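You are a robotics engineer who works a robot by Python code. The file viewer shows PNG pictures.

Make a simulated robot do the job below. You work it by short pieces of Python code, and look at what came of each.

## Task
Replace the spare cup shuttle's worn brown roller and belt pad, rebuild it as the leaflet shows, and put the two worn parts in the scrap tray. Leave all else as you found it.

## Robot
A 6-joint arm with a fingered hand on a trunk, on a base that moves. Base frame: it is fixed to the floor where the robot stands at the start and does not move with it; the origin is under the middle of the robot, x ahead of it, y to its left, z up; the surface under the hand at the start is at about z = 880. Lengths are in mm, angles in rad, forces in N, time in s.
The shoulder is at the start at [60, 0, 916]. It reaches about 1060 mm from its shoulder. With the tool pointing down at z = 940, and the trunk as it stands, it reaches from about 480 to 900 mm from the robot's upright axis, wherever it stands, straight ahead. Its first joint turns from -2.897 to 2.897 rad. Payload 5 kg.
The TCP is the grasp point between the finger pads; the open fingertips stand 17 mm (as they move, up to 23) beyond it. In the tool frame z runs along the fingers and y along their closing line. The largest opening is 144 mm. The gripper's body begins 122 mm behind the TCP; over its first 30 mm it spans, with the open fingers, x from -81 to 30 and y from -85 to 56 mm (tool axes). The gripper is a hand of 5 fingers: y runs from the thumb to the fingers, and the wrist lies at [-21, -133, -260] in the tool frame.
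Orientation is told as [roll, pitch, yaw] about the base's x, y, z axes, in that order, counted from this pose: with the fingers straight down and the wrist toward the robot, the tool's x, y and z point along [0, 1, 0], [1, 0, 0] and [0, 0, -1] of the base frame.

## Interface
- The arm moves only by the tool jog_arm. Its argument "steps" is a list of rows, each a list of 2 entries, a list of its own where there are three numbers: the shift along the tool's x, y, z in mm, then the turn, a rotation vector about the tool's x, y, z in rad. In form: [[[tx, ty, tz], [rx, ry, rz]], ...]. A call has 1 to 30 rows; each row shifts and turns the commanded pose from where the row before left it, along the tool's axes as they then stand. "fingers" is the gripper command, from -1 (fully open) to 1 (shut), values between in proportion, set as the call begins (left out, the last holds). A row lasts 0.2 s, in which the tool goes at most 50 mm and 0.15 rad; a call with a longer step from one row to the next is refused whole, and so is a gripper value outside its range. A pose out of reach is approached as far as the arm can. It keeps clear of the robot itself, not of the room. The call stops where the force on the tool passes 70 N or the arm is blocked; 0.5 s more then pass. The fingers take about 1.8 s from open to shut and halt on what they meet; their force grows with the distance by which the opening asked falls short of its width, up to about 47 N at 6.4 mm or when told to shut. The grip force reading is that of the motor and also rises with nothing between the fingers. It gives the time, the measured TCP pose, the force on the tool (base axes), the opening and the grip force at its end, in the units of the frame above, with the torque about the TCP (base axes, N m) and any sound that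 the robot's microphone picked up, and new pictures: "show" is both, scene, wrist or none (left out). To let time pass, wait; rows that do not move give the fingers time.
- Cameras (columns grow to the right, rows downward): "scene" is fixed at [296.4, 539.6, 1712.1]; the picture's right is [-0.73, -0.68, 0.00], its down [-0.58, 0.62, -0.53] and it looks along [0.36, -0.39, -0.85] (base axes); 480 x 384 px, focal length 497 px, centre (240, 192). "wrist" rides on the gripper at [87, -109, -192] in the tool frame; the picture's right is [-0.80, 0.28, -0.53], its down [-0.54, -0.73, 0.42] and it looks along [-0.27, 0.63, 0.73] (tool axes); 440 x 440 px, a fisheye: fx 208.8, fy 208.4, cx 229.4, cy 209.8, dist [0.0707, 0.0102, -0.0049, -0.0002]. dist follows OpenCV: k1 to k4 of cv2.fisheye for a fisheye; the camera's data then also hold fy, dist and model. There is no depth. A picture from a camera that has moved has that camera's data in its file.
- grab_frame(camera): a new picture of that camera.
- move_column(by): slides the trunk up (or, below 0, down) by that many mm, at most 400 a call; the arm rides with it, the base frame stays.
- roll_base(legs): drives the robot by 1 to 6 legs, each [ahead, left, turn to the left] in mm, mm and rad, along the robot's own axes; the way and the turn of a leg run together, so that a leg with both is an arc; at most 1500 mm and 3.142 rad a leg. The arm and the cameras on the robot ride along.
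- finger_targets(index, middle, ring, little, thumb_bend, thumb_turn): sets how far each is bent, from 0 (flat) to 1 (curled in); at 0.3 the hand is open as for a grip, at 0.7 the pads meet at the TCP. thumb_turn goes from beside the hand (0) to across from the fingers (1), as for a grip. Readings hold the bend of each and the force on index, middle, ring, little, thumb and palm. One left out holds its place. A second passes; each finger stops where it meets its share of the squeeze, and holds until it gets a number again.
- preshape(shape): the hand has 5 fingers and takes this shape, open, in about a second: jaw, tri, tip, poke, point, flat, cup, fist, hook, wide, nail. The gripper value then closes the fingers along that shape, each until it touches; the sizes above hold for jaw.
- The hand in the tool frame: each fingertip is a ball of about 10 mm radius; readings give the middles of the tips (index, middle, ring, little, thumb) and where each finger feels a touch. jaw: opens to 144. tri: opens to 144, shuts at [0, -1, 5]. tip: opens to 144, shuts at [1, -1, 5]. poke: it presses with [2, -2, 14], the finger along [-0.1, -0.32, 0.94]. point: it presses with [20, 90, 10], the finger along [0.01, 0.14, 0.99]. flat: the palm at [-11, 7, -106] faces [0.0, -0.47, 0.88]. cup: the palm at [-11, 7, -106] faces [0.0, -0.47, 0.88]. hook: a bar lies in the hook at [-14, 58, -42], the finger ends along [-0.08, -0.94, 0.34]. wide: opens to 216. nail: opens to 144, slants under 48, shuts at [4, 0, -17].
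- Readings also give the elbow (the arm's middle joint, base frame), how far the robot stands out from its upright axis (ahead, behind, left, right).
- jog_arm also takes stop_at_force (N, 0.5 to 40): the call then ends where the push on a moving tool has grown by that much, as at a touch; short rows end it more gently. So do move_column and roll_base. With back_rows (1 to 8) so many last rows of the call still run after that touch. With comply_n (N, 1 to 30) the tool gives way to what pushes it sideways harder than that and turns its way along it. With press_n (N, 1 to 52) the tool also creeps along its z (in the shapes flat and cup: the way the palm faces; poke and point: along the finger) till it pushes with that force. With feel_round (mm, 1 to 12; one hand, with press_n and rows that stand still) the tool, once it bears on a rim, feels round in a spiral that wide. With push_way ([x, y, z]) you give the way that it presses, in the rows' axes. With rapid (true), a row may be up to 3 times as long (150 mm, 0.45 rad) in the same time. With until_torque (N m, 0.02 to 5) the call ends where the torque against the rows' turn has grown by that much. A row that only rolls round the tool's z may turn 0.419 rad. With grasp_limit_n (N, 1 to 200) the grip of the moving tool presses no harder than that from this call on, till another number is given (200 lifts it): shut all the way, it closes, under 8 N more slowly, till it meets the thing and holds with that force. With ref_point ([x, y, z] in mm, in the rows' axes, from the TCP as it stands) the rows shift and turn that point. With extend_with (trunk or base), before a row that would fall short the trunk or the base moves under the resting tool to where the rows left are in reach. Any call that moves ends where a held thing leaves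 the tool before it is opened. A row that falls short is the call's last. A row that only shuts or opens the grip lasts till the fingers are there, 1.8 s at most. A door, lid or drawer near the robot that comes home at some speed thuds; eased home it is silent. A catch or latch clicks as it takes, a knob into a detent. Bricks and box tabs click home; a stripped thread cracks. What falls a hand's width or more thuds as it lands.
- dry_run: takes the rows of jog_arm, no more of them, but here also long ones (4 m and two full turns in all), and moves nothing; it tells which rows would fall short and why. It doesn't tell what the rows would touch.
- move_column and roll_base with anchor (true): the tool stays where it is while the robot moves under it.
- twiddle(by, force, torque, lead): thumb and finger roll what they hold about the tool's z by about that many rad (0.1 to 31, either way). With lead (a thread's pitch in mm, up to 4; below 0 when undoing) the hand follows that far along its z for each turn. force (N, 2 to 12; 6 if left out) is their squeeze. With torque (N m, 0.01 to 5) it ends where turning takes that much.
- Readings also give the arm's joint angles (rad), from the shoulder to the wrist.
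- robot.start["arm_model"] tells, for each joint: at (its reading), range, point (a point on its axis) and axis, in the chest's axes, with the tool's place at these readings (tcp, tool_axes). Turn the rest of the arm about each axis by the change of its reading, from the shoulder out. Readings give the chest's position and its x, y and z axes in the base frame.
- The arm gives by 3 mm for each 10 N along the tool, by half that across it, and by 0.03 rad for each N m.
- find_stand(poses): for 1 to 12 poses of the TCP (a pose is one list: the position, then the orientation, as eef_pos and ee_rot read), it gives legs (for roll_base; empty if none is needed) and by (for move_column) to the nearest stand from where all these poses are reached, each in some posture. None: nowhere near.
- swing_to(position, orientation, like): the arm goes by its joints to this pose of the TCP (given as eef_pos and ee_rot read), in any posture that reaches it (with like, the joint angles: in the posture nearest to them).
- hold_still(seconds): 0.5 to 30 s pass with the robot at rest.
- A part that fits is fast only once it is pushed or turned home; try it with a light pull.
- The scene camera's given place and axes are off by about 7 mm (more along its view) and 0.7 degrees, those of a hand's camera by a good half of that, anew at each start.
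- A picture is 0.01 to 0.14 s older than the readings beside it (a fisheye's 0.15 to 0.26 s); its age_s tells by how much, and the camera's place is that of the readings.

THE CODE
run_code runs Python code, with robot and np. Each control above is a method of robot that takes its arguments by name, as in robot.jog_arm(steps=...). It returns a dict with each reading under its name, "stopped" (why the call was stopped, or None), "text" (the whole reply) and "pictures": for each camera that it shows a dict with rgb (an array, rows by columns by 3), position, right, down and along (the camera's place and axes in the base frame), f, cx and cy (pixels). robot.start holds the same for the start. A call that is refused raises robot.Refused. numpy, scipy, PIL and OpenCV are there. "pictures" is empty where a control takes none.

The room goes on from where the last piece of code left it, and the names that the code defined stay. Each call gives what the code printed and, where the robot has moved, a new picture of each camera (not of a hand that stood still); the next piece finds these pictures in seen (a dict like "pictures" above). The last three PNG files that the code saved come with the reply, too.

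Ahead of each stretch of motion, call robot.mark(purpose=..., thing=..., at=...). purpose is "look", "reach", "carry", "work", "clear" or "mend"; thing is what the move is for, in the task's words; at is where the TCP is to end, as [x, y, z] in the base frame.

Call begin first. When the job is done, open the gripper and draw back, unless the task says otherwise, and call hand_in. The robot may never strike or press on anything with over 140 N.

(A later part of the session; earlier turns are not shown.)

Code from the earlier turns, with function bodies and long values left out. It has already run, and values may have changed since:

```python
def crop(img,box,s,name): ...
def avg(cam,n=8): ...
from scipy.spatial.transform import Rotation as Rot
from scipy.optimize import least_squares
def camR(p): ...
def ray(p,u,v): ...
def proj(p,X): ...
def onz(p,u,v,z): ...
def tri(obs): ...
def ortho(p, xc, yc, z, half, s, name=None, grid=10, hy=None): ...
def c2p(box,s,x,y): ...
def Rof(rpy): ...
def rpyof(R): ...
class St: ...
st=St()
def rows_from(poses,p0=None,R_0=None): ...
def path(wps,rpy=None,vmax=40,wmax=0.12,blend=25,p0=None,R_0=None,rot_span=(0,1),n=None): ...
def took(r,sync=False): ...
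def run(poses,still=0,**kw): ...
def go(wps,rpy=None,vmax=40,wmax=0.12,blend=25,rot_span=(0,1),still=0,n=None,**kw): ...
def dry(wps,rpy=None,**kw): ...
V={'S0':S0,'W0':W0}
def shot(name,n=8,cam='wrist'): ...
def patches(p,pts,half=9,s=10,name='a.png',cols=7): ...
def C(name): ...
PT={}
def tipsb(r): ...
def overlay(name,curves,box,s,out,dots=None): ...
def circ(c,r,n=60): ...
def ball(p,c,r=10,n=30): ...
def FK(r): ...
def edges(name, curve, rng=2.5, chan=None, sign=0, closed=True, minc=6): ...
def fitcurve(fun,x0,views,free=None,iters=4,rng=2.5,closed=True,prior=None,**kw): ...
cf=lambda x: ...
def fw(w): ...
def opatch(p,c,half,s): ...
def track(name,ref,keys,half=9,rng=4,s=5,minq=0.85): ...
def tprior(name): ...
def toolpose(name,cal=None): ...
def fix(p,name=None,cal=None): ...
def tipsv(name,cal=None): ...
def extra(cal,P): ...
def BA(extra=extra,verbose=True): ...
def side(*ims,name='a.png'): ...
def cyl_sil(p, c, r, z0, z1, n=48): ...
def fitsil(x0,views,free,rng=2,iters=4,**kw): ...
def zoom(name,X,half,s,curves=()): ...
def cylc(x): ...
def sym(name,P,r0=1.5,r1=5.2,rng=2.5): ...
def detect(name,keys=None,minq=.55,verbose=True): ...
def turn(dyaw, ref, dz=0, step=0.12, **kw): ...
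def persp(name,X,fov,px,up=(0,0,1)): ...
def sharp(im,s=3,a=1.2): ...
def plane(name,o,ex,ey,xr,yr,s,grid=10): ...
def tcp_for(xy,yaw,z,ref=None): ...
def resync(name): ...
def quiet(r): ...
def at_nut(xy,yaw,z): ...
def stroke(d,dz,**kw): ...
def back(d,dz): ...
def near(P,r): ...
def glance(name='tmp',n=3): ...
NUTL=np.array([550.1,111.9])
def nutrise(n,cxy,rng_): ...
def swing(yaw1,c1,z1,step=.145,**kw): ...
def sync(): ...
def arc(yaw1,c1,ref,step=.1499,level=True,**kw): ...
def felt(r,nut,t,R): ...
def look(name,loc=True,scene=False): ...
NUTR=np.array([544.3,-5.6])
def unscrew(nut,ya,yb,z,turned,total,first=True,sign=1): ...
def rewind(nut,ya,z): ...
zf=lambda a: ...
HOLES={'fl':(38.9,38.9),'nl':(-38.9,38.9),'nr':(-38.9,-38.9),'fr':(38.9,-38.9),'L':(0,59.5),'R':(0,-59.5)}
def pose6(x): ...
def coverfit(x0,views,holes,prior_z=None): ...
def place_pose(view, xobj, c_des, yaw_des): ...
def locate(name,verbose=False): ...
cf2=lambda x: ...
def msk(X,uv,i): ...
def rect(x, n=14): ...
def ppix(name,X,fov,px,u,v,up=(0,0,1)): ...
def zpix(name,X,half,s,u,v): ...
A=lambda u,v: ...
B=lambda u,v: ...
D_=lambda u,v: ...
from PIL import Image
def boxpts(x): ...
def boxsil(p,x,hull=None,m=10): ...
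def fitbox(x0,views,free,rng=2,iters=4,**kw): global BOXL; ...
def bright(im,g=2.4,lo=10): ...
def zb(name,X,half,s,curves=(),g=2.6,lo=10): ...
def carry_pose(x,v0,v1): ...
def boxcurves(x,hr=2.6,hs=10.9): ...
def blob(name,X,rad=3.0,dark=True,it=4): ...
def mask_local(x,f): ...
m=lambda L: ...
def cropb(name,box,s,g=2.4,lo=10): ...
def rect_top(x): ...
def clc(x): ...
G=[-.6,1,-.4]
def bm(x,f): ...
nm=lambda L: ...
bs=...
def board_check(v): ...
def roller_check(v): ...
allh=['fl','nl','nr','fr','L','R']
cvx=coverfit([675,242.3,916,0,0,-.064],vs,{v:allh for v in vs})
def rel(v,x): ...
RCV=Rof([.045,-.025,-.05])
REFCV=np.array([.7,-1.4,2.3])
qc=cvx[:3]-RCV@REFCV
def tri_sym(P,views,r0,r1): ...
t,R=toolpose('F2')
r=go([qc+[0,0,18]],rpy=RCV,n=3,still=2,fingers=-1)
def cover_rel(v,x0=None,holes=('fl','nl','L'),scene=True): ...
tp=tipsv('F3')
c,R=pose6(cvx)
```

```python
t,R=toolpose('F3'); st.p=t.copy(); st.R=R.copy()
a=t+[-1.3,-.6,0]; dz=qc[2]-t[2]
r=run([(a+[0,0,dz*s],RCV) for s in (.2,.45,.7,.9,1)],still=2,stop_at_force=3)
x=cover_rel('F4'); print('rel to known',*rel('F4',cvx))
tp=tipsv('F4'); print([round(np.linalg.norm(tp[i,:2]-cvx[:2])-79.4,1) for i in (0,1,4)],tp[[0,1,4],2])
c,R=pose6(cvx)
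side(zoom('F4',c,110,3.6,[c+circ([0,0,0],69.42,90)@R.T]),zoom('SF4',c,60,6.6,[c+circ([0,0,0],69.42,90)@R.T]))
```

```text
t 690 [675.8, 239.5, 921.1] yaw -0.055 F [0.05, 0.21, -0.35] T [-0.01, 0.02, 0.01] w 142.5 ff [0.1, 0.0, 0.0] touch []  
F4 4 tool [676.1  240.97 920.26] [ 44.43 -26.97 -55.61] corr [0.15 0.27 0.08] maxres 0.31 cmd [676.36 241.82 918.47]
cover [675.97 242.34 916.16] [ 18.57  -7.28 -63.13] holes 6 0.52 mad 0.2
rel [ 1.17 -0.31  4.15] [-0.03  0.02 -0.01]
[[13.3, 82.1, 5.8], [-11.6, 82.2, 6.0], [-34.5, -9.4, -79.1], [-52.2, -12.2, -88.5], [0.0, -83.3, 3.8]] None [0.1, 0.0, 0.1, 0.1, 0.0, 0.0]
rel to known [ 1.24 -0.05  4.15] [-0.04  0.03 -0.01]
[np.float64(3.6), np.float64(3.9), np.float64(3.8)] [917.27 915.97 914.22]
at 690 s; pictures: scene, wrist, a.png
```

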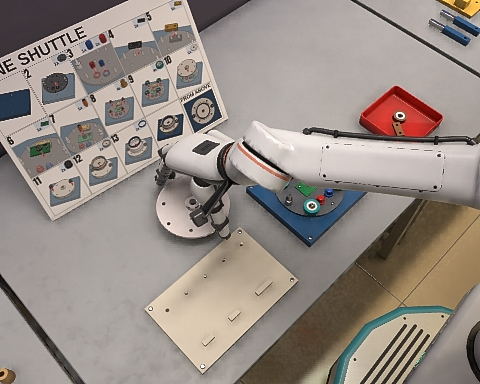

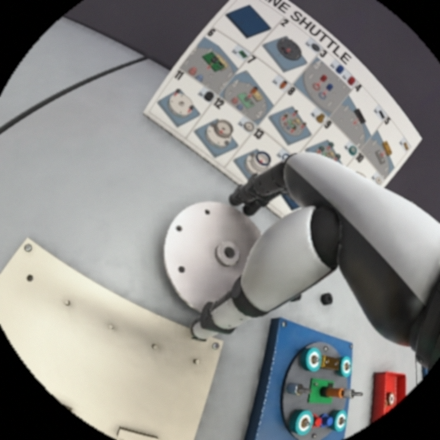

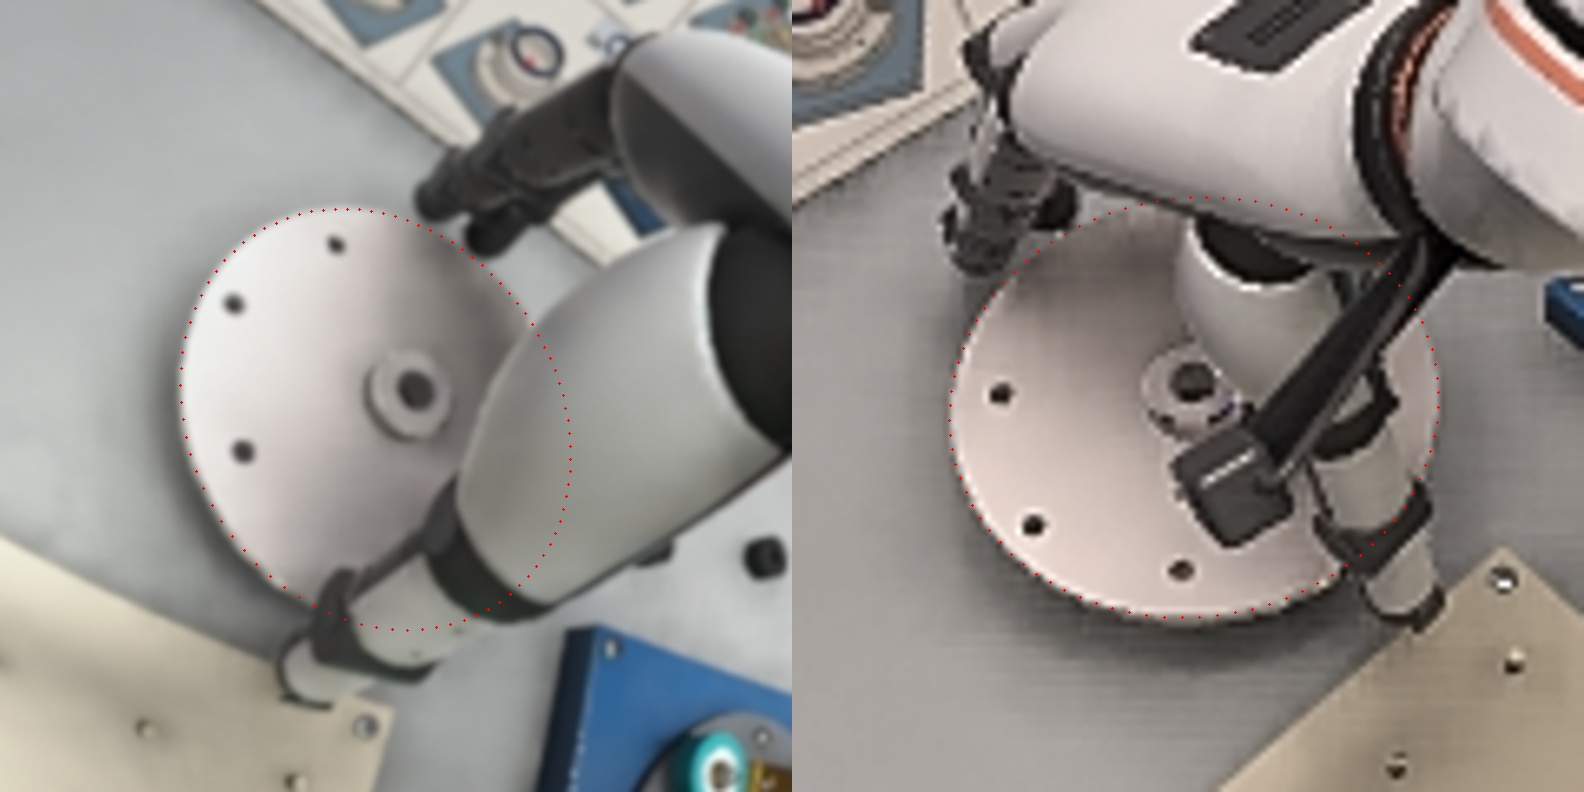

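```python
t,R=toolpose('F4'); st.p=t.copy(); st.R=R.copy()
r=go([t+[.5,.4,-1.9]],rpy=RCV,n=1,still=1)
t,R=sync(); print(t-qc)
r=run([],still=5,fingers=1,grasp_limit_n=20)
x=cover_rel('F5'); print('rel to known',*rel('F5',cvx))
tp=tipsv('F5'); print([round(np.linalg.norm(tp[i,:2]-cvx[:2])-79.4,1) for i in (0,1,4)],tp[[0,1,4],2])
c,R=pose6(cvx)
side(zoom('F5',c,110,3.6,[c+circ([0,0,0],69.42,90)@R.T]),zoom('SF5',c,60,6.6,[c+circ([0,0,0],69.42,90)@R.T]))
```

```text
t 691 [677.5, 242.6, 919.1] yaw -0.048 F [0.1, -0.9, -0.2] T [-0.01, 0.02, 0.0] w 142.5 ff [0.1, 0.1, 0.0] touch []  
[-0.26  0.54  0.45]
t 693 [676.7, 242.4, 918.7] yaw -0.047 F [-0.44, 0.04, 0.9] T [-0.01, 0.15, 0.0] w 132.5 ff [10.6, 8.8, 20.0] touch [[12.3, 68.7, 3.1], [-10.9, 67.8, 5.6], [1.6, -69.0, 1.9]]  
F5 4 tool [676.79 242.27 919.15] [ 42.09 -20.94 -47.43] corr [ 0.31 -0.58  0.21] maxres 0.47 cmd [677.28 242.06 918.91]
cover [675.83 242.71 917.28] [ 26.45 -14.87 -62.68] holes 6 0.91 mad 0.21
rel [ 0.31 -1.01  1.86] [-0.02  0.01 -0.02]
[[12.6, 74.8, 6.7], [-12.8, 75.8, 5.8], [-35.2, -9.3, -88.4], [-50.4, -9.3, -96.3], [-0.1, -77.6, 3.8]] [[12.3, 68.7, 3.1], [-10.9, 67.8, 5.6], None, None, [1.6, -69.0, 1.9]] [10.6, 8.8, 0.0, 0.0, 20.0, 0.1]
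rel to known [-0.03 -0.61  2.97] [-0.04  0.03 -0.01]
[np.float64(-2.9), np.float64(-1.9), np.float64(-2.4)] [914.55 914.4  913.72]
at 693 s; pictures: scene, wrist, a.png
```

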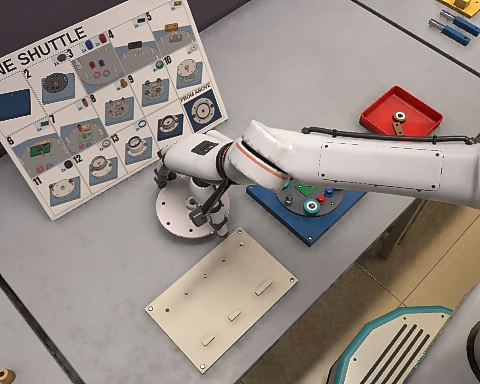

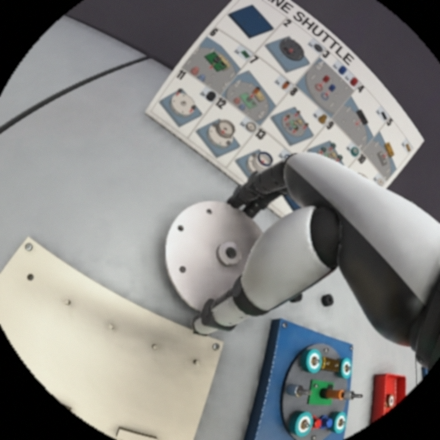

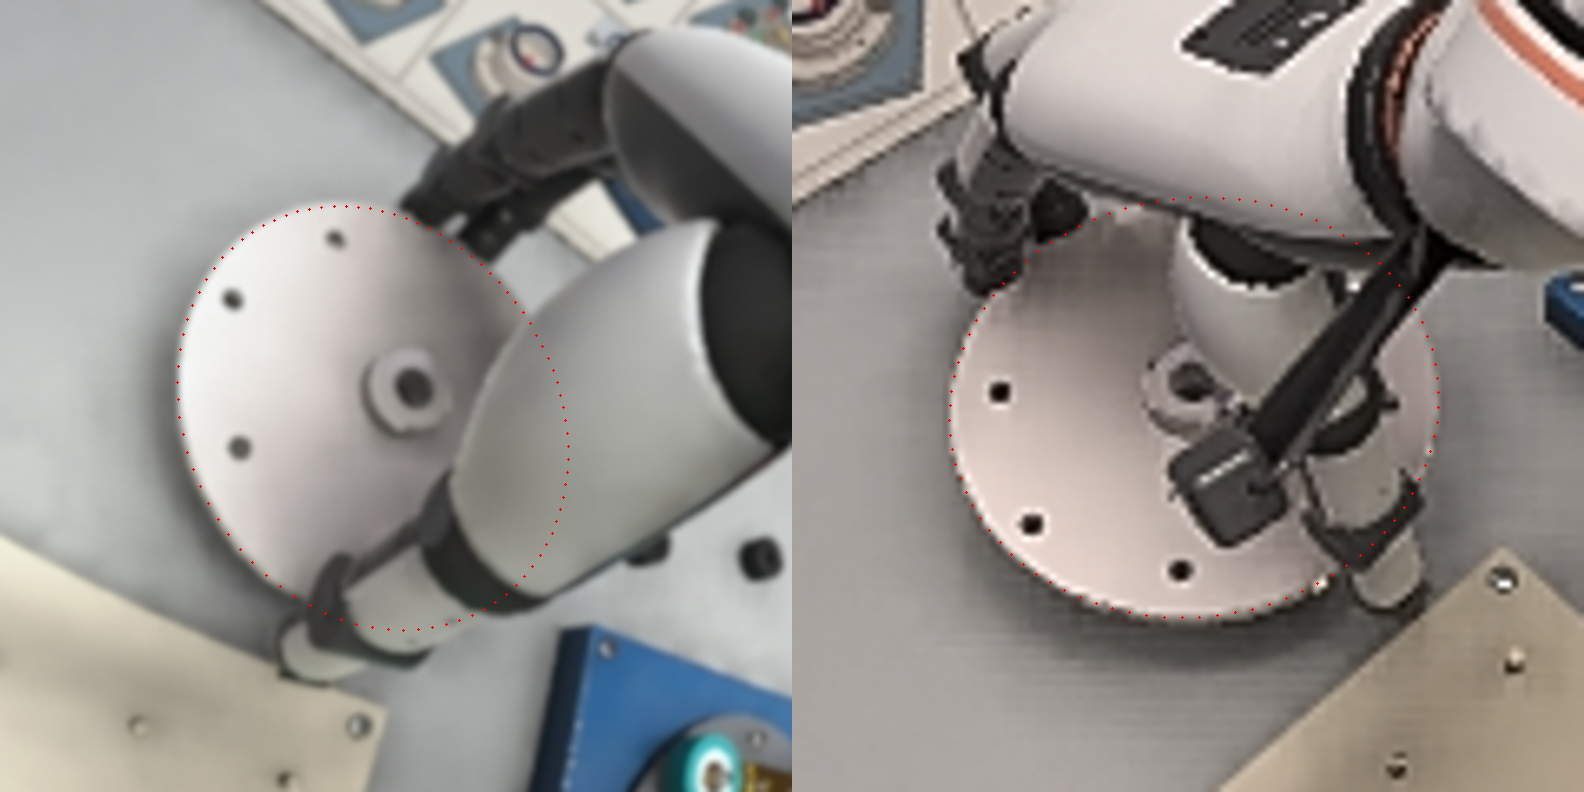

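```python
t,R=toolpose('F5'); st.p=t.copy(); st.R=R.copy()
refCV=np.array([.1,-.8,2.6]); CS=np.array([546.7,53.6]); RC2=Rof([.045,-.025,-.043])
qh=np.r_[CS,952]-RC2@refCV
robot.mark(purpose='carry',thing='cover',at=list(map(float,qh-[0,0,26.3])))
r=go([np.r_[st.p[:2],968],np.r_[qh[:2],968],qh],rpy=RC2,vmax=32,blend=20,still=2)
x=carry_pose(cvx,'F5','F5') ; look('F6',scene=True); x=carry_pose(np.r_[cvx],'F5','F6'); print(x, r['fingertips'],r.get('touch'))
c,R=pose6(x)
side(zoom('F6',c,110,3.6,[c+circ([0,0,0],69.42,90)@R.T]),zoom('SF6',c,60,6.6,[c+circ([0,0,0],69.42,90)@R.T]))
```

```text
t 696 [546.9, 54.8, 952.3] yaw -0.045 F [-0.33, -0.32, -1.03] T [0.04, 0.02, 0.01] w 132.3 ff [10.9, 8.6, 19.0] touch [[11.3, 67.0, 2.9], [-11.9, 67.1, 6.7], [0.7, -69.5, 2.7]]  
F6 5 tool [546.22  53.33 952.11] [ 46.97 -28.6  -45.29] corr [-0.82 -0.73 -0.19] maxres 0.23 cmd [547.42  53.35 954.61]
[545.69  53.45 949.12   0.01  -0.    -0.06] [[12.4, 75.1, 5.5], [-12.8, 75.8, 5.8], [-34.8, -7.3, -92.8], [-51.2, -7.6, -99.3], [-0.1, -77.6, 3.8]] [[11.3, 67.0, 2.9], [-11.9, 67.1, 6.7], None, None, [0.7, -69.5, 2.7]]
at 696 s; pictures: scene, wrist, a.png
```

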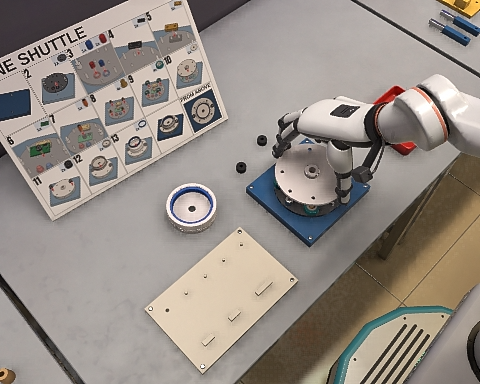

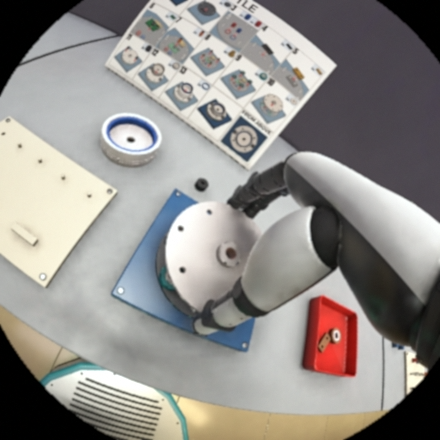

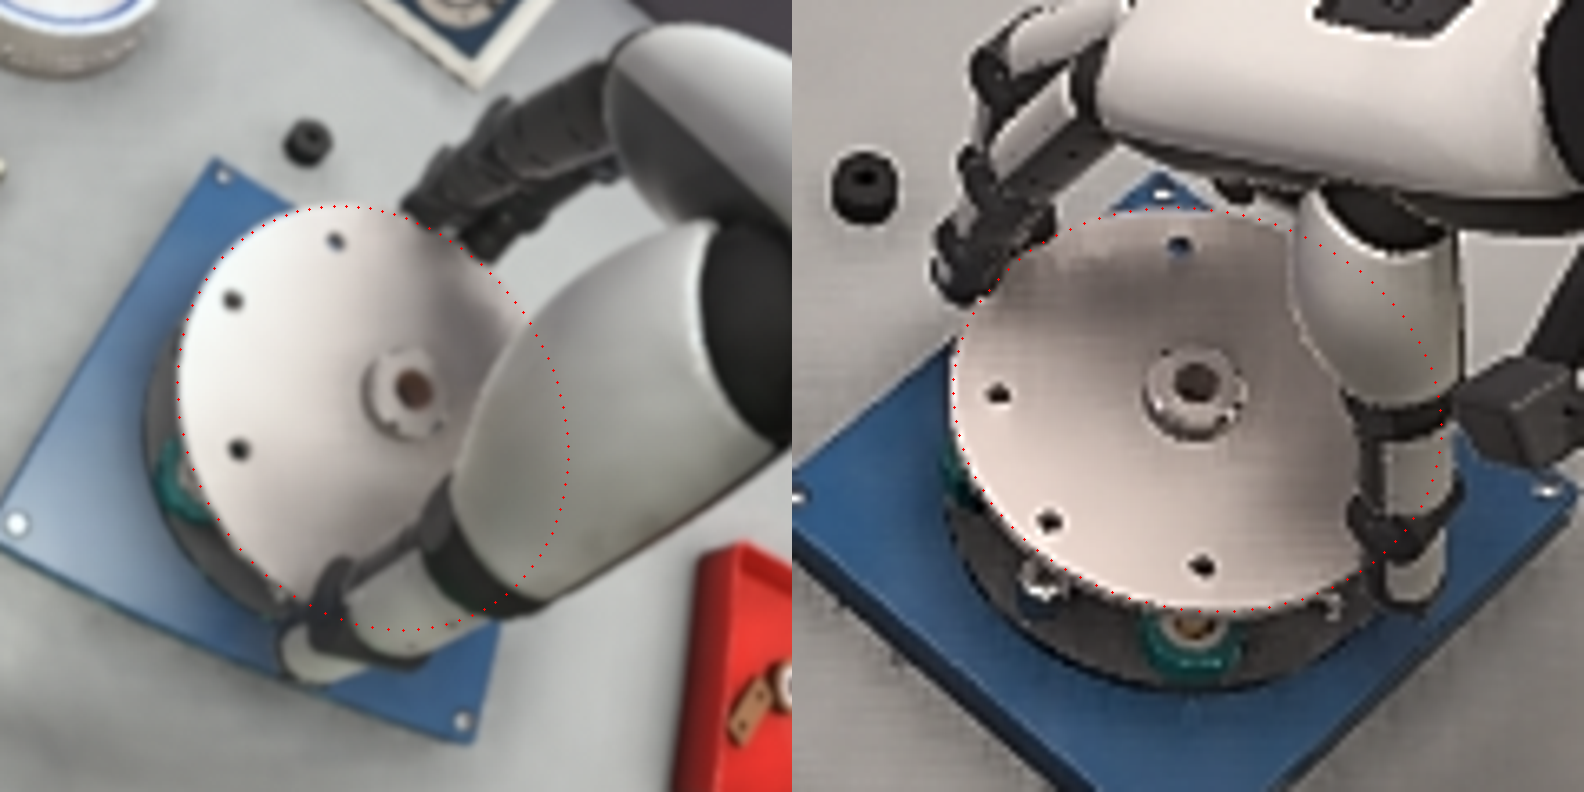

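```python
def cov_sil(p,x,Rr,th,n=120):
    c,R=pose6(x); t=np.linspace(0,2*np.pi,n,endpoint=False); d=np.stack([np.cos(t),np.sin(t),0*t],1)
    cam=R.T@(p['position']-c); near=((cam[None]-Rr*d)*d).sum(1)>0
    return c+(Rr*d+np.outer(near,[0,0,-th]))@R.T
def coverfit2(x0,holes,Rr=69.5,th=4.,bz=6.5,verbose=True,free_geo=False):
    x=np.array(x0,float); geo=np.array([Rr,th,bz])
    for it in range(4):
        E=[];H=[];B=[]; c,R=pose6(x)
        for v,hs in holes.items():
            p=C(v); i,uv,n=edges(v,cov_sil(p,x,geo[0],geo[1]),2.5 if it<2 else 1.2,minc=12); E.append((p,i,uv,n))
            for k in hs:
                if k=='B':
                    uv,q,d=sym(v,c+R@[0,0,geo[2]],3.,9.,rng=2 if it<2 else 1)
                    if uv is not None and q>.6: B.append((p,uv))
                else:
                    uv,q,d=sym(v,c+R@np.r_[HOLES[k],0],.8,4.2,rng=2.5 if it<2 else 1.)
                    if uv is not None and q>.6: H.append((p,k,uv))
        def res(y):
            g=y[6:] if free_geo else geo; c,R=pose6(y)
            r=[((proj(p,cov_sil(p,y[:6],g[0],g[1])[i])-uv)*n).sum(1) for p,i,uv,n in E]
            r+=[2*(proj(p,c+R@np.r_[HOLES[k],-.4])-uv) for p,k,uv in H]+[2*(proj(p,c+R@[0,0,g[2]])-uv) for p,uv in B]
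            return np.concatenate(r)
        y0=np.r_[x,geo] if free_geo else x
        s=least_squares(res,y0,loss='cauchy',f_scale=.35,x_scale=[1,1,1,.01,.01,.01,1,1,1][:len(y0)]); x=s.x[:6]
        if free_geo: geo=s.x[6:]
    if verbose: print('cover',x[:3].round(2),(x[3:]*1000).round(1),'geo',geo.round(2),'n',len(H),len(B),'mad',np.median(np.abs(s.fun)).round(2))
    return (x,geo) if free_geo else x
AH=allh+['B']; LH=['fl','nl','L','B']
cv2_,geo=coverfit2(cvx,{v:AH for v in ['D1','D2','SE3','C8','E2','B8','D7']},free_geo=True)
kw=dict(Rr=geo[0],th=geo[1],bz=geo[2])
for v in ['F3','F4','F5']: coverfit2(cvx,{v:LH,'S'+v:LH},**kw)
seat=coverfit2([546.6,53.5,925.7,0,0,-.055],{'X2':['fl','nl','fr'],'SX2':['fl','nl','fr']},**kw)
seat=coverfit2([546.6,53.5,925.7,0,0,-.055],{'X1':['fl','nl','fr','nr'],'X2':['fl','nl','fr'],'SX2':['fl','nl','fr'],'SWx':['fl','nl','fr','nr']},**kw)
c6=coverfit2(x,{'F6':LH,'SF6':LH+['fr']},**kw)
print(NUTL,NUTR,PT['h_fl'],PT['h_nl'],PT['h_nr'])
```

```text
cover [676.03 242.57 916.59] [ -1.9   0.4 -61.1] geo [68.82  0.75  8.75] n 40 7 mad 0.1
cover [674.81 243.21 918.45] [ 15.6  -0.1 -61.5] geo [68.82  0.75  8.75] n 6 1 mad 0.11
cover [675.24 242.99 918.16] [ 10.9  -2.3 -63. ] geo [68.82  0.75  8.75] n 6 2 mad 0.19
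cover [675.16 243.27 918.89] [ 23.3 -14.5 -61.8] geo [68.82  0.75  8.75] n 6 2 mad 0.19
cover [545.75  55.19 927.67] [  3.9  -6.1 -52.3] geo [68.82  0.75  8.75] n 6 0 mad 0.12
cover [546.26  54.46 926.82] [ -1.1  -9.3 -54.8] geo [68.82  0.75  8.75] n 12 0 mad 0.2
cover [546.83  53.95 948.51] [ 19.3 -27.2 -62.4] geo [68.82  0.75  8.75] n 7 2 mad 0.22
[550.1 111.9] [544.3  -5.6] [587.62  90.53 926.27] [509.78  94.97 926.26] [505.68  16.97 926.27]
at 696 s; pictures: none, as the robot has not moved
```

```python
def feats(v,x,ks):
    c,R=pose6(x); out={}
    for k in ks:
        P=c+R@(np.r_[HOLES[k],-.4] if k!='B' else np.array([0,0,geo[2]]))
        uv,q,d=sym(v,P,*((3,9) if k=='B' else (.8,4.2)),rng=2); out[k]=(np.round(uv,2),np.round(d,2),round(q,2))
    return out
lv=cv2_.copy(); lv[3:5]=0; lv[2]=916.3
for v in ['F4','SF4','F5','SF5']: print(v,{k:(a[1].tolist()) for k,a in feats(v,lv,LH).items()})
x6=carry_pose(lv,'F5','F6'); print(x6)
for v in ['F6','SF6']: print(v,{k:(a[1].tolist()) for k,a in feats(v,x6,LH+['fr']).items()})
print({k:a[0].tolist() for k,a in feats('F5',lv,LH).items()}); print({k:a[0].tolist() for k,a in feats('F6',x6,LH).items()})
sv=np.array([546.7,53.6,925.9,0,0,-.055])
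for v in ['X1','X2','SX2','X3','SX3']: print(v,{k:(a[1].tolist()) for k,a in feats(v,sv,['fl','nl','fr']).items()})
for P in ([550.1,112.6,936],[543.8,-5.7,936]):
    print([ (v,sym(v,np.array(P),.5,3.2,rng=2)[2].round(1).tolist()) for v in ['SE3','D7','E2']])
```

```text
F4 {'fl': [1.18, -0.09], 'nl': [0.56, -0.34], 'L': [0.93, -0.19], 'B': [0.8, -0.45]}
SF4 {'fl': [0.82, -0.41], 'nl': [0.27, -0.54], 'L': [0.49, -0.52], 'B': [0.4, -0.35]}
F5 {'fl': [2.93, -0.02], 'nl': [0.99, -0.12], 'L': [1.51, -0.11], 'B': [1.35, -0.47]}
SF5 {'fl': [1.32, -0.58], 'nl': [0.6, -0.23], 'L': [1.01, -0.52], 'B': [0.74, -0.12]}
[545.48  53.63 949.26   0.    -0.01  -0.06]
F6 {'fl': [2.11, -0.35], 'nl': [0.41, -0.11], 'L': [1.27, -0.22], 'B': [0.74, -0.42], 'fr': [-1.03, 1.0]}
SF6 {'fl': [1.91, -0.07], 'nl': [1.59, 0.51], 'L': [1.79, 0.03], 'B': [1.45, 0.47], 'fr': [2.07, 0.28]}
{'fl': [208.85, 210.89], 'nl': [182.2, 269.03], 'L': [180.14, 227.84], 'B': [230.59, 252.38]}
{'fl': [208.89, 211.54], 'nl': [182.0, 269.54], 'L': [180.16, 228.08], 'B': [230.43, 252.84]}
Traceback (most recent call last):
  File "code147", line 13, in <module>
    for v in ['X1','X2','SX2','X3','SX3']: print(v,{k:(a[1].tolist()) for k,a in feats(v,sv,['fl','nl','fr']).items()})
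                                                                                 ~~~~~^^^^^^^^^^^^^^^^^^^^^^^
  File "code147", line 5, in feats
    uv,q,d=sym(v,P,*((3,9) if k=='B' else (.8,4.2)),rng=2); out[k]=(np.round(uv,2),np.round(d,2),round(q,2))
                                                                    ~~~~~~~~^^^^^^
TypeError: unsupported operand type(s) for *: 'NoneType' and 'float'
at 696 s; pictures: none, as the robot has not moved
```

```python
def feats(v,x,ks):
    c,R=pose6(x); out={}
    for k in ks:
        P=c+R@(np.r_[HOLES[k],-.4] if k!='B' else np.array([0,0,geo[2]]))
        uv,q,d=sym(v,P,*((3,9) if k=='B' else (.8,4.2)),rng=2)
        if uv is not None and q>.55: out[k]=(np.round(uv,2),np.round(d,2),round(q,2))
    return out
sv=np.array([546.7,53.6,925.9,0,0,-.055])
for v in ['X1','X2','SX2','X3','SX3','SWx']: print(v,{k:(a[1].tolist()) for k,a in feats(v,sv,['fl','nl','fr','nr']).items()})
pins={'fl':[587.6,90.7],'nl':[509.8,95.1],'nr':[505.5,17.2],'fr':[583.2,13.4]}
for k,xy in pins.items():
    print(k,tri_sym(np.r_[xy,920],['D7','SE3','C1'][:2],6,12) if k!='nl' else tri_sym(np.r_[xy,920],['F2','SF2'],6,12), (sv[:2]+Rot.from_euler('z',sv[5]).apply(np.r_[HOLES[k],0])[:2]).round(2))
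for k,P in (('L',[550.1,112.6,936]),('R',[543.8,-5.7,936])):
    print(k,(sv[:2]+Rot.from_euler('z',sv[5]).apply(np.r_[HOLES[k],0])[:2]).round(2))
ims=[]
for v in ['SE3','D7','F2']:
  for k in 'LR':
    P=np.r_[sv[:2]+Rot.from_euler('z',sv[5]).apply(np.r_[HOLES[k],0])[:2],0]
    ims.append(zoom(v,P+[0,0,926],12 if v[0]=='S' else 18,12 if v[0]=='S' else 8,[np.array([P+[0,0,z] for z in range(906,938,2)]),circ(P+[0,0,922],6,16)]))
side(*ims)
```

```text
X1 {'fl': [0.42, 2.08], 'fr': [-0.81, 0.2]}
X2 {'fl': [0.98, 0.44], 'nl': [-0.36, 0.82], 'fr': [0.66, 0.23]}
SX2 {'fl': [-0.29, 0.67], 'nl': [0.47, 0.69], 'fr': [1.37, -0.6], 'nr': [2.61, 1.29]}
X3 {'fl': [0.12, 0.03], 'nl': [-0.5, 0.8]}
SX3 {'fl': [-0.59, 0.61], 'nl': [-0.57, -0.25], 'fr': [-1.17, -0.09], 'nr': [-2.15, 2.5]}
SWx {'fl': [-0.36, 0.68], 'nl': [-0.8, -0.02], 'fr': [-0.02, 0.1], 'nr': [-0.12, 1.33]}
fl (array([587.04,  90.41, 920.17]), np.float64(0.04)) [587.68  90.3 ]
nl (array([509.59,  94.43, 919.95]), np.float64(0.14)) [510.    94.58]
nr (array([504.47,  17.17, 920.35]), np.float64(0.03)) [505.72  16.9 ]
fr (array([582.3 ,  12.7 , 920.23]), np.float64(0.06)) [583.4   12.62]
L [549.97 113.01]
R [543.43  -5.81]
at 696 s; pictures: a.png
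```

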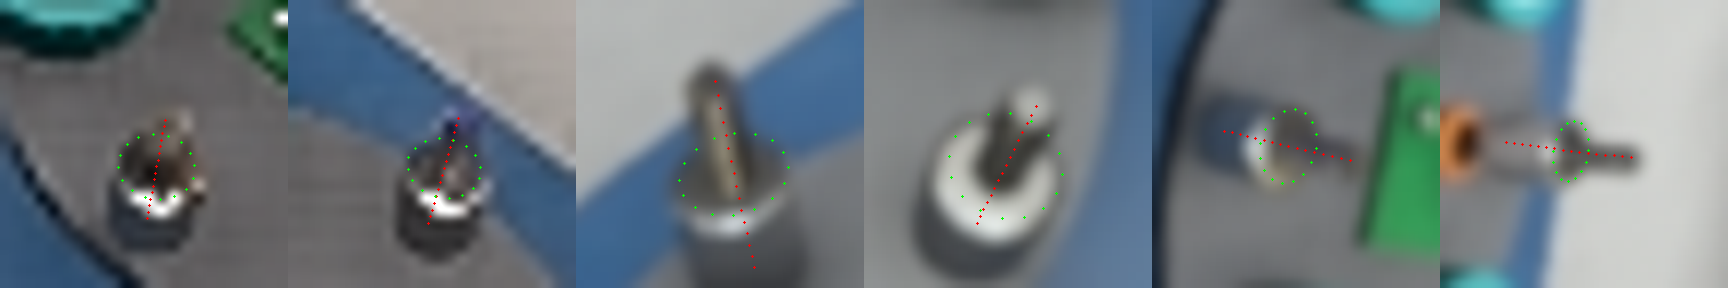

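```python
t,R=toolpose('F6'); st.p=t.copy(); st.R=R.copy()
xc=np.r_[546.85,53.65,949.3,.004,-.02,-.062]; refCV=R.T@(xc[:3]-t); print(refCV)
XC=(xc.copy(),'F6')
rp=rpyof(R); RC3=Rof([rp[0]-.003,rp[1]+.017,rp[2]+.007])
a=np.r_[546.6,53.65,949.3]-RC3@refCV
r=run([(a+[0,0,-z],RC3) for z in (2.5,4,5.5,7,8.3)],still=2,stop_at_force=3)
def cover_check(v):
    look(v,scene=True); x=carry_pose(XC[0],XC[1],v); print('carried',x[:3],(x[3:]*1000).round(0),st.r.get('touch'),st.r['finger forces'])
    y=np.r_[546.5,53.7,x[2],0,0,-.055]
    for u in [v,'S'+v]: print(u,{k:(a[1].tolist()) for k,a in feats(u,y,LH+(['fr'] if u!=v else [])).items()})
    coverfit2(x,{v:LH,'S'+v:LH+['fr']},**kw)
    c,R=pose6(y); cv=[c+circ([0,0,0],69,90)@R.T,np.array([c+R@np.r_[HOLES[k],0] for k in allh])]
    side(zoom(v,c+[0,15,0],75,5.3,cv),zoom('S'+v,c,45,8.8,cv)); return x
x=cover_check('F7')
```

```text
[0.22 0.54 2.84]
t 698 [547.3, 52.6, 944.6] yaw -0.039 F [-0.37, -0.09, -0.94] T [0.01, 0.03, -0.04] w 132.3 ff [10.8, 8.3, 19.2] touch [[12.0, 67.2, 3.2], [-11.0, 66.8, 6.4], [1.9, -69.9, 2.3]]  
F7 5 tool [547.34  52.57 944.18] [ 47.41 -14.04 -39.67] corr [-0.34 -0.16 -0.12] maxres 0.28 cmd [546.02  53.33 943.82]
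carried [547.93  52.9  941.36] [  4.  -5. -56.] [[12.0, 67.2, 3.2], [-11.0, 66.8, 6.4], None, None, [1.9, -69.9, 2.3]] [10.8, 8.3, 0.0, 0.0, 19.2, 0.0]
F7 {'fl': [1.83, -0.78], 'nl': [0.51, -0.63], 'L': [1.5, -0.95], 'B': [0.72, -1.01]}
SF7 {'fl': [1.08, -1.89], 'nl': [0.22, -1.14], 'L': [0.79, -1.97], 'B': [0.17, -1.58], 'fr': [0.18, -0.93]}
cover [546.12  53.6  942.95] [ 19.1  -7.  -56.7] geo [68.82  0.75  8.75] n 7 2 mad 0.2
at 698 s; pictures: scene, wrist, a.png
```

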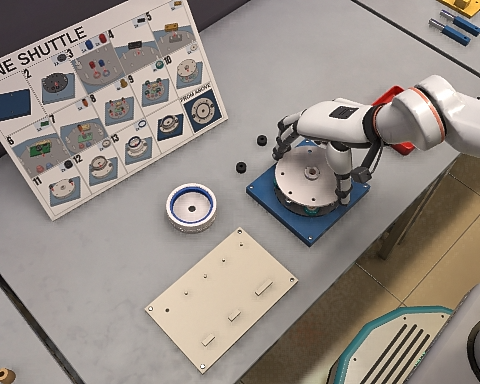

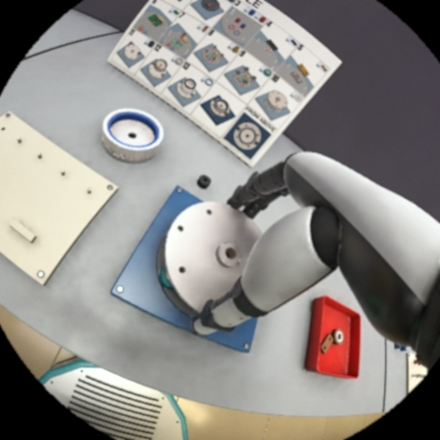

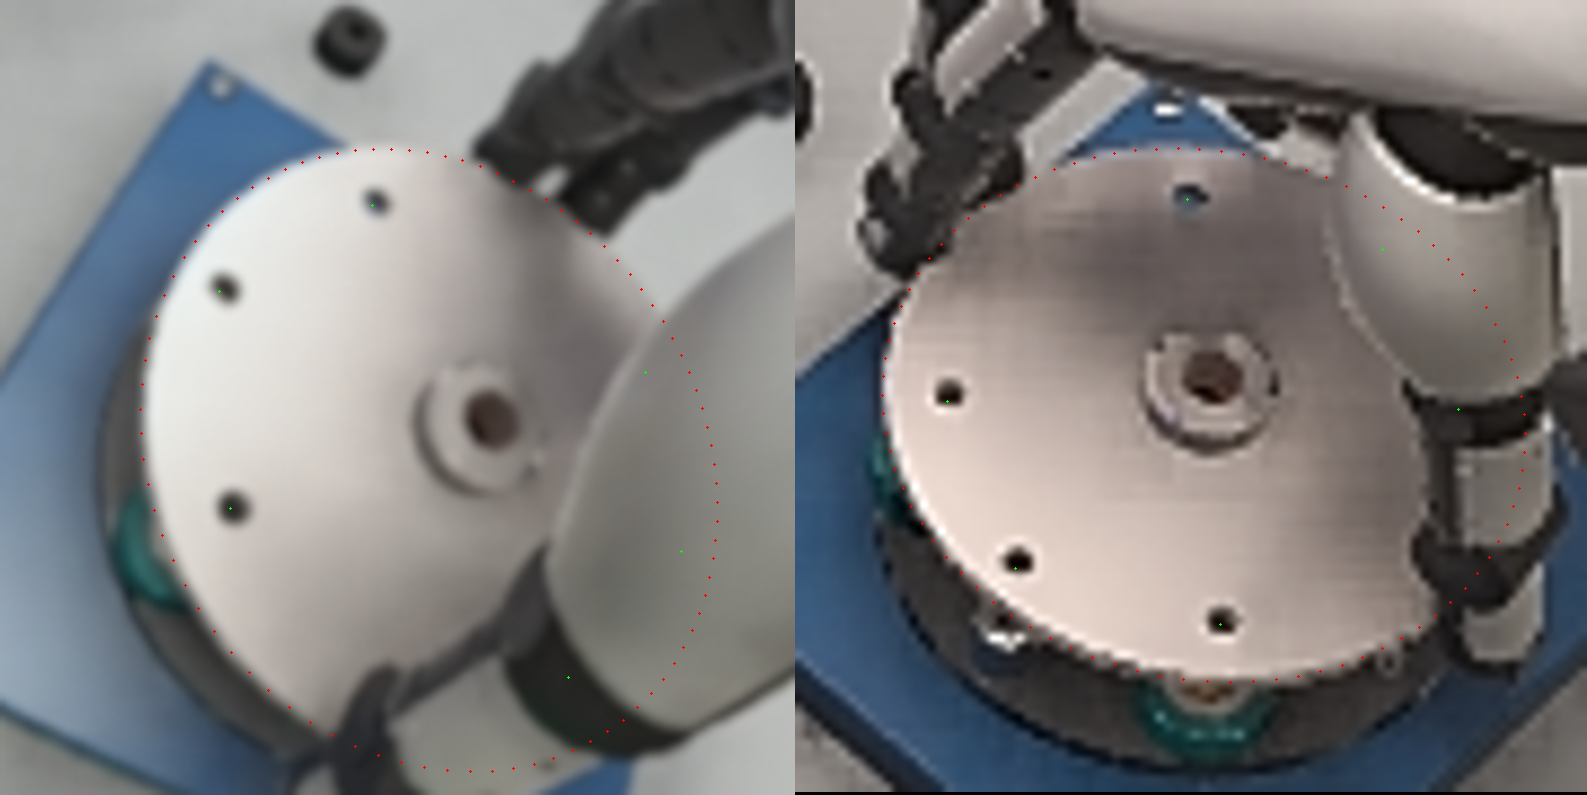

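```python
t,R=toolpose('F7'); st.p=t.copy(); st.R=R.copy()
a=t+[-.4,.6,0]
r=run([(a+[0,0,-1.4*i],R) for i in range(1,8)],still=2,stop_at_force=4)
x=cover_check('F8')
```

```text
t 700 [546.6, 53.7, 932.9] yaw -0.039 F [0.5, -0.15, -0.99] T [-0.03, 0.01, 0.01] w 131.0 ff [11.5, 7.8, 18.6] touch [[12.2, 67.2, 3.9], [-10.4, 66.7, 6.4], [0.9, -70.7, 2.5]]  
F8 5 tool [547.07  53.65 933.26] [ 46.66 -13.9  -38.22] corr [0.5  0.09 0.59] maxres 0.59 cmd [546.94  53.17 934.38]
carried [547.66  53.98 930.44] [  3.  -5. -55.] [[12.2, 67.2, 3.9], [-10.4, 66.7, 6.4], None, None, [0.9, -70.7, 2.5]] [11.5, 7.8, 0.0, 0.0, 18.6, 0.0]
F8 {'fl': [1.75, -0.19], 'nl': [0.22, -0.42], 'L': [1.68, -0.15], 'B': [-0.51, -0.07]}
SF8 {'fl': [0.11, -2.07], 'nl': [-0.57, -2.01], 'L': [0.4, -3.11], 'B': [-1.17, -1.55], 'fr': [-1.23, -0.11]}
cover [544.52  54.73 933.81] [ 45.8   4.5 -55.3] geo [68.82  0.75  8.75] n 7 2 mad 0.14
at 700 s; pictures: scene, wrist, a.png
```

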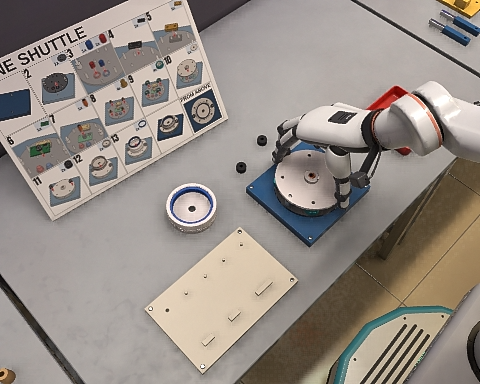

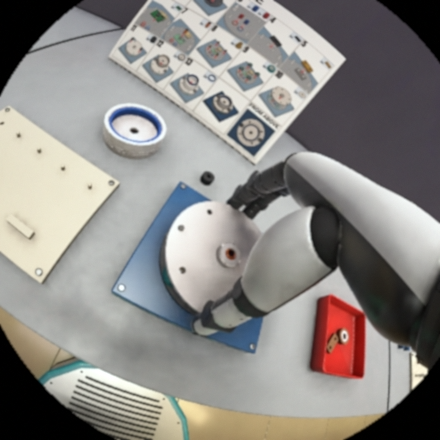

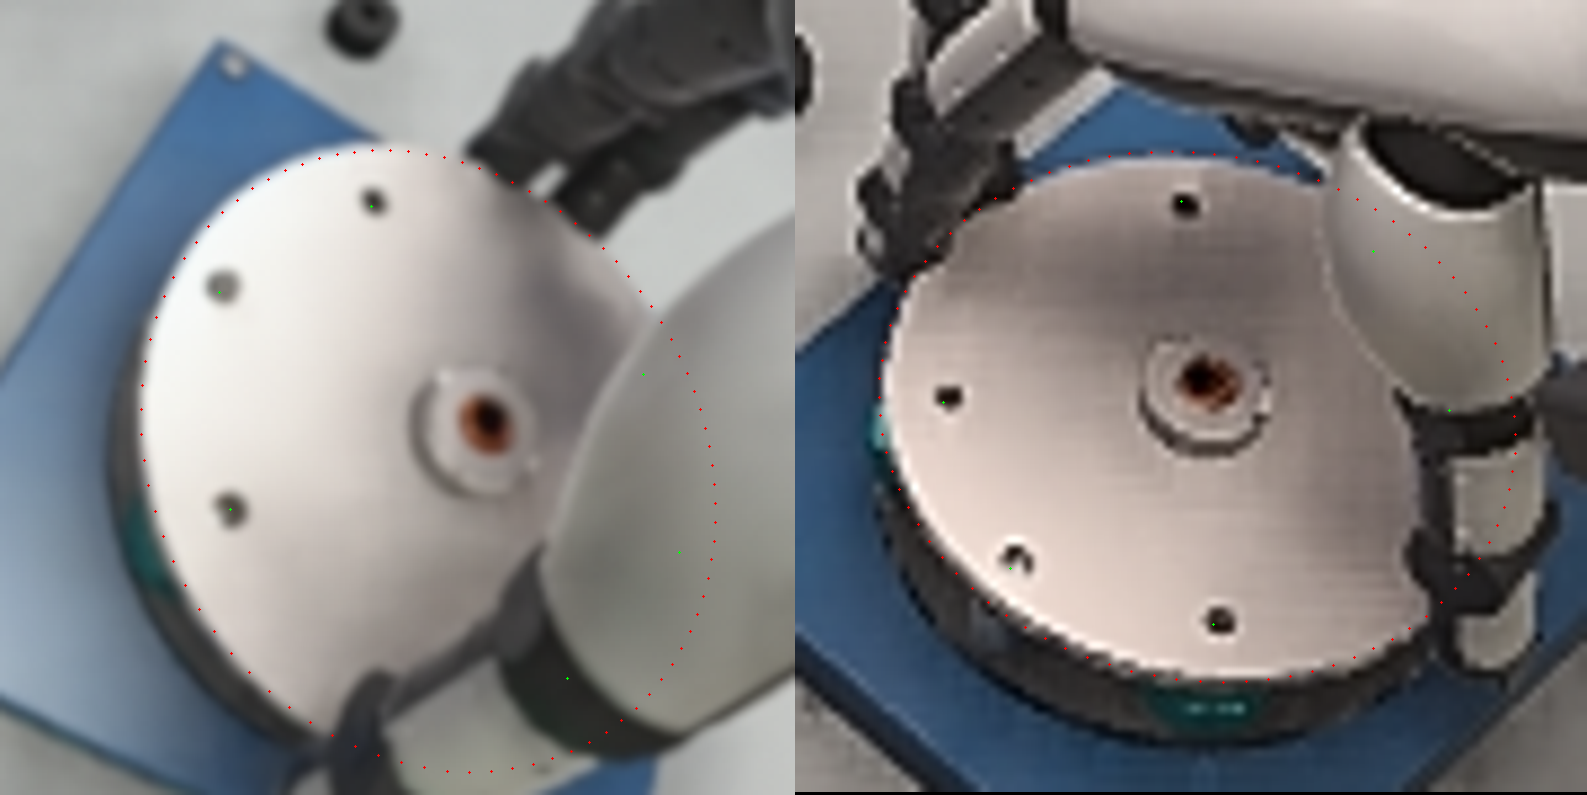

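```python
t,R=toolpose('F8'); st.p=t.copy(); st.R=R.copy()
rp=rpyof(R); ps=[]
for i in range(1,7):
    Ri=Rof([rp[0]-.028*min(1,i/3),rp[1],rp[2]]); ps.append((t+[-.1,0,-1.25*i],Ri))
r=run(ps,still=2,stop_at_force=4)
x=cover_check('F9')
```

```text
t 701 [547.6, 53.1, 928.8] yaw -0.036 F [-0.01, -0.09, 2.15] T [-0.03, -0.02, 0.0] w 131.1 ff [11.2, 7.9, 18.8] touch [[12.2, 66.0, 4.0], [-11.2, 66.5, 5.9], [0.3, -69.9, 2.2]]  
F9 5 tool [546.86  53.24 928.41] [ 16.93 -12.37 -37.67] corr [-0.51 -0.08 -0.08] maxres 0.18 cmd [546.97  53.65 925.76]
carried [547.44  53.48 925.58] [-26.  -4. -55.] [[12.2, 66.0, 4.0], [-11.2, 66.5, 5.9], None, None, [0.3, -69.9, 2.2]] [11.2, 7.9, 0.1, 0.0, 18.8, 0.0]
F9 {'fl': [0.83, -0.66], 'nl': [-0.81, -0.37], 'L': [0.69, -0.49], 'B': [-0.25, -0.91]}
SF9 {'fl': [-0.75, -0.38], 'nl': [-1.18, -1.43], 'L': [-1.81, -0.14], 'B': [-0.32, -1.32], 'fr': [-1.38, 1.88]}
cover [544.75  54.17 928.41] [ -2.8   0.7 -52.6] geo [68.82  0.75  8.75] n 7 2 mad 0.2
at 701 s; pictures: scene, wrist, a.png
```

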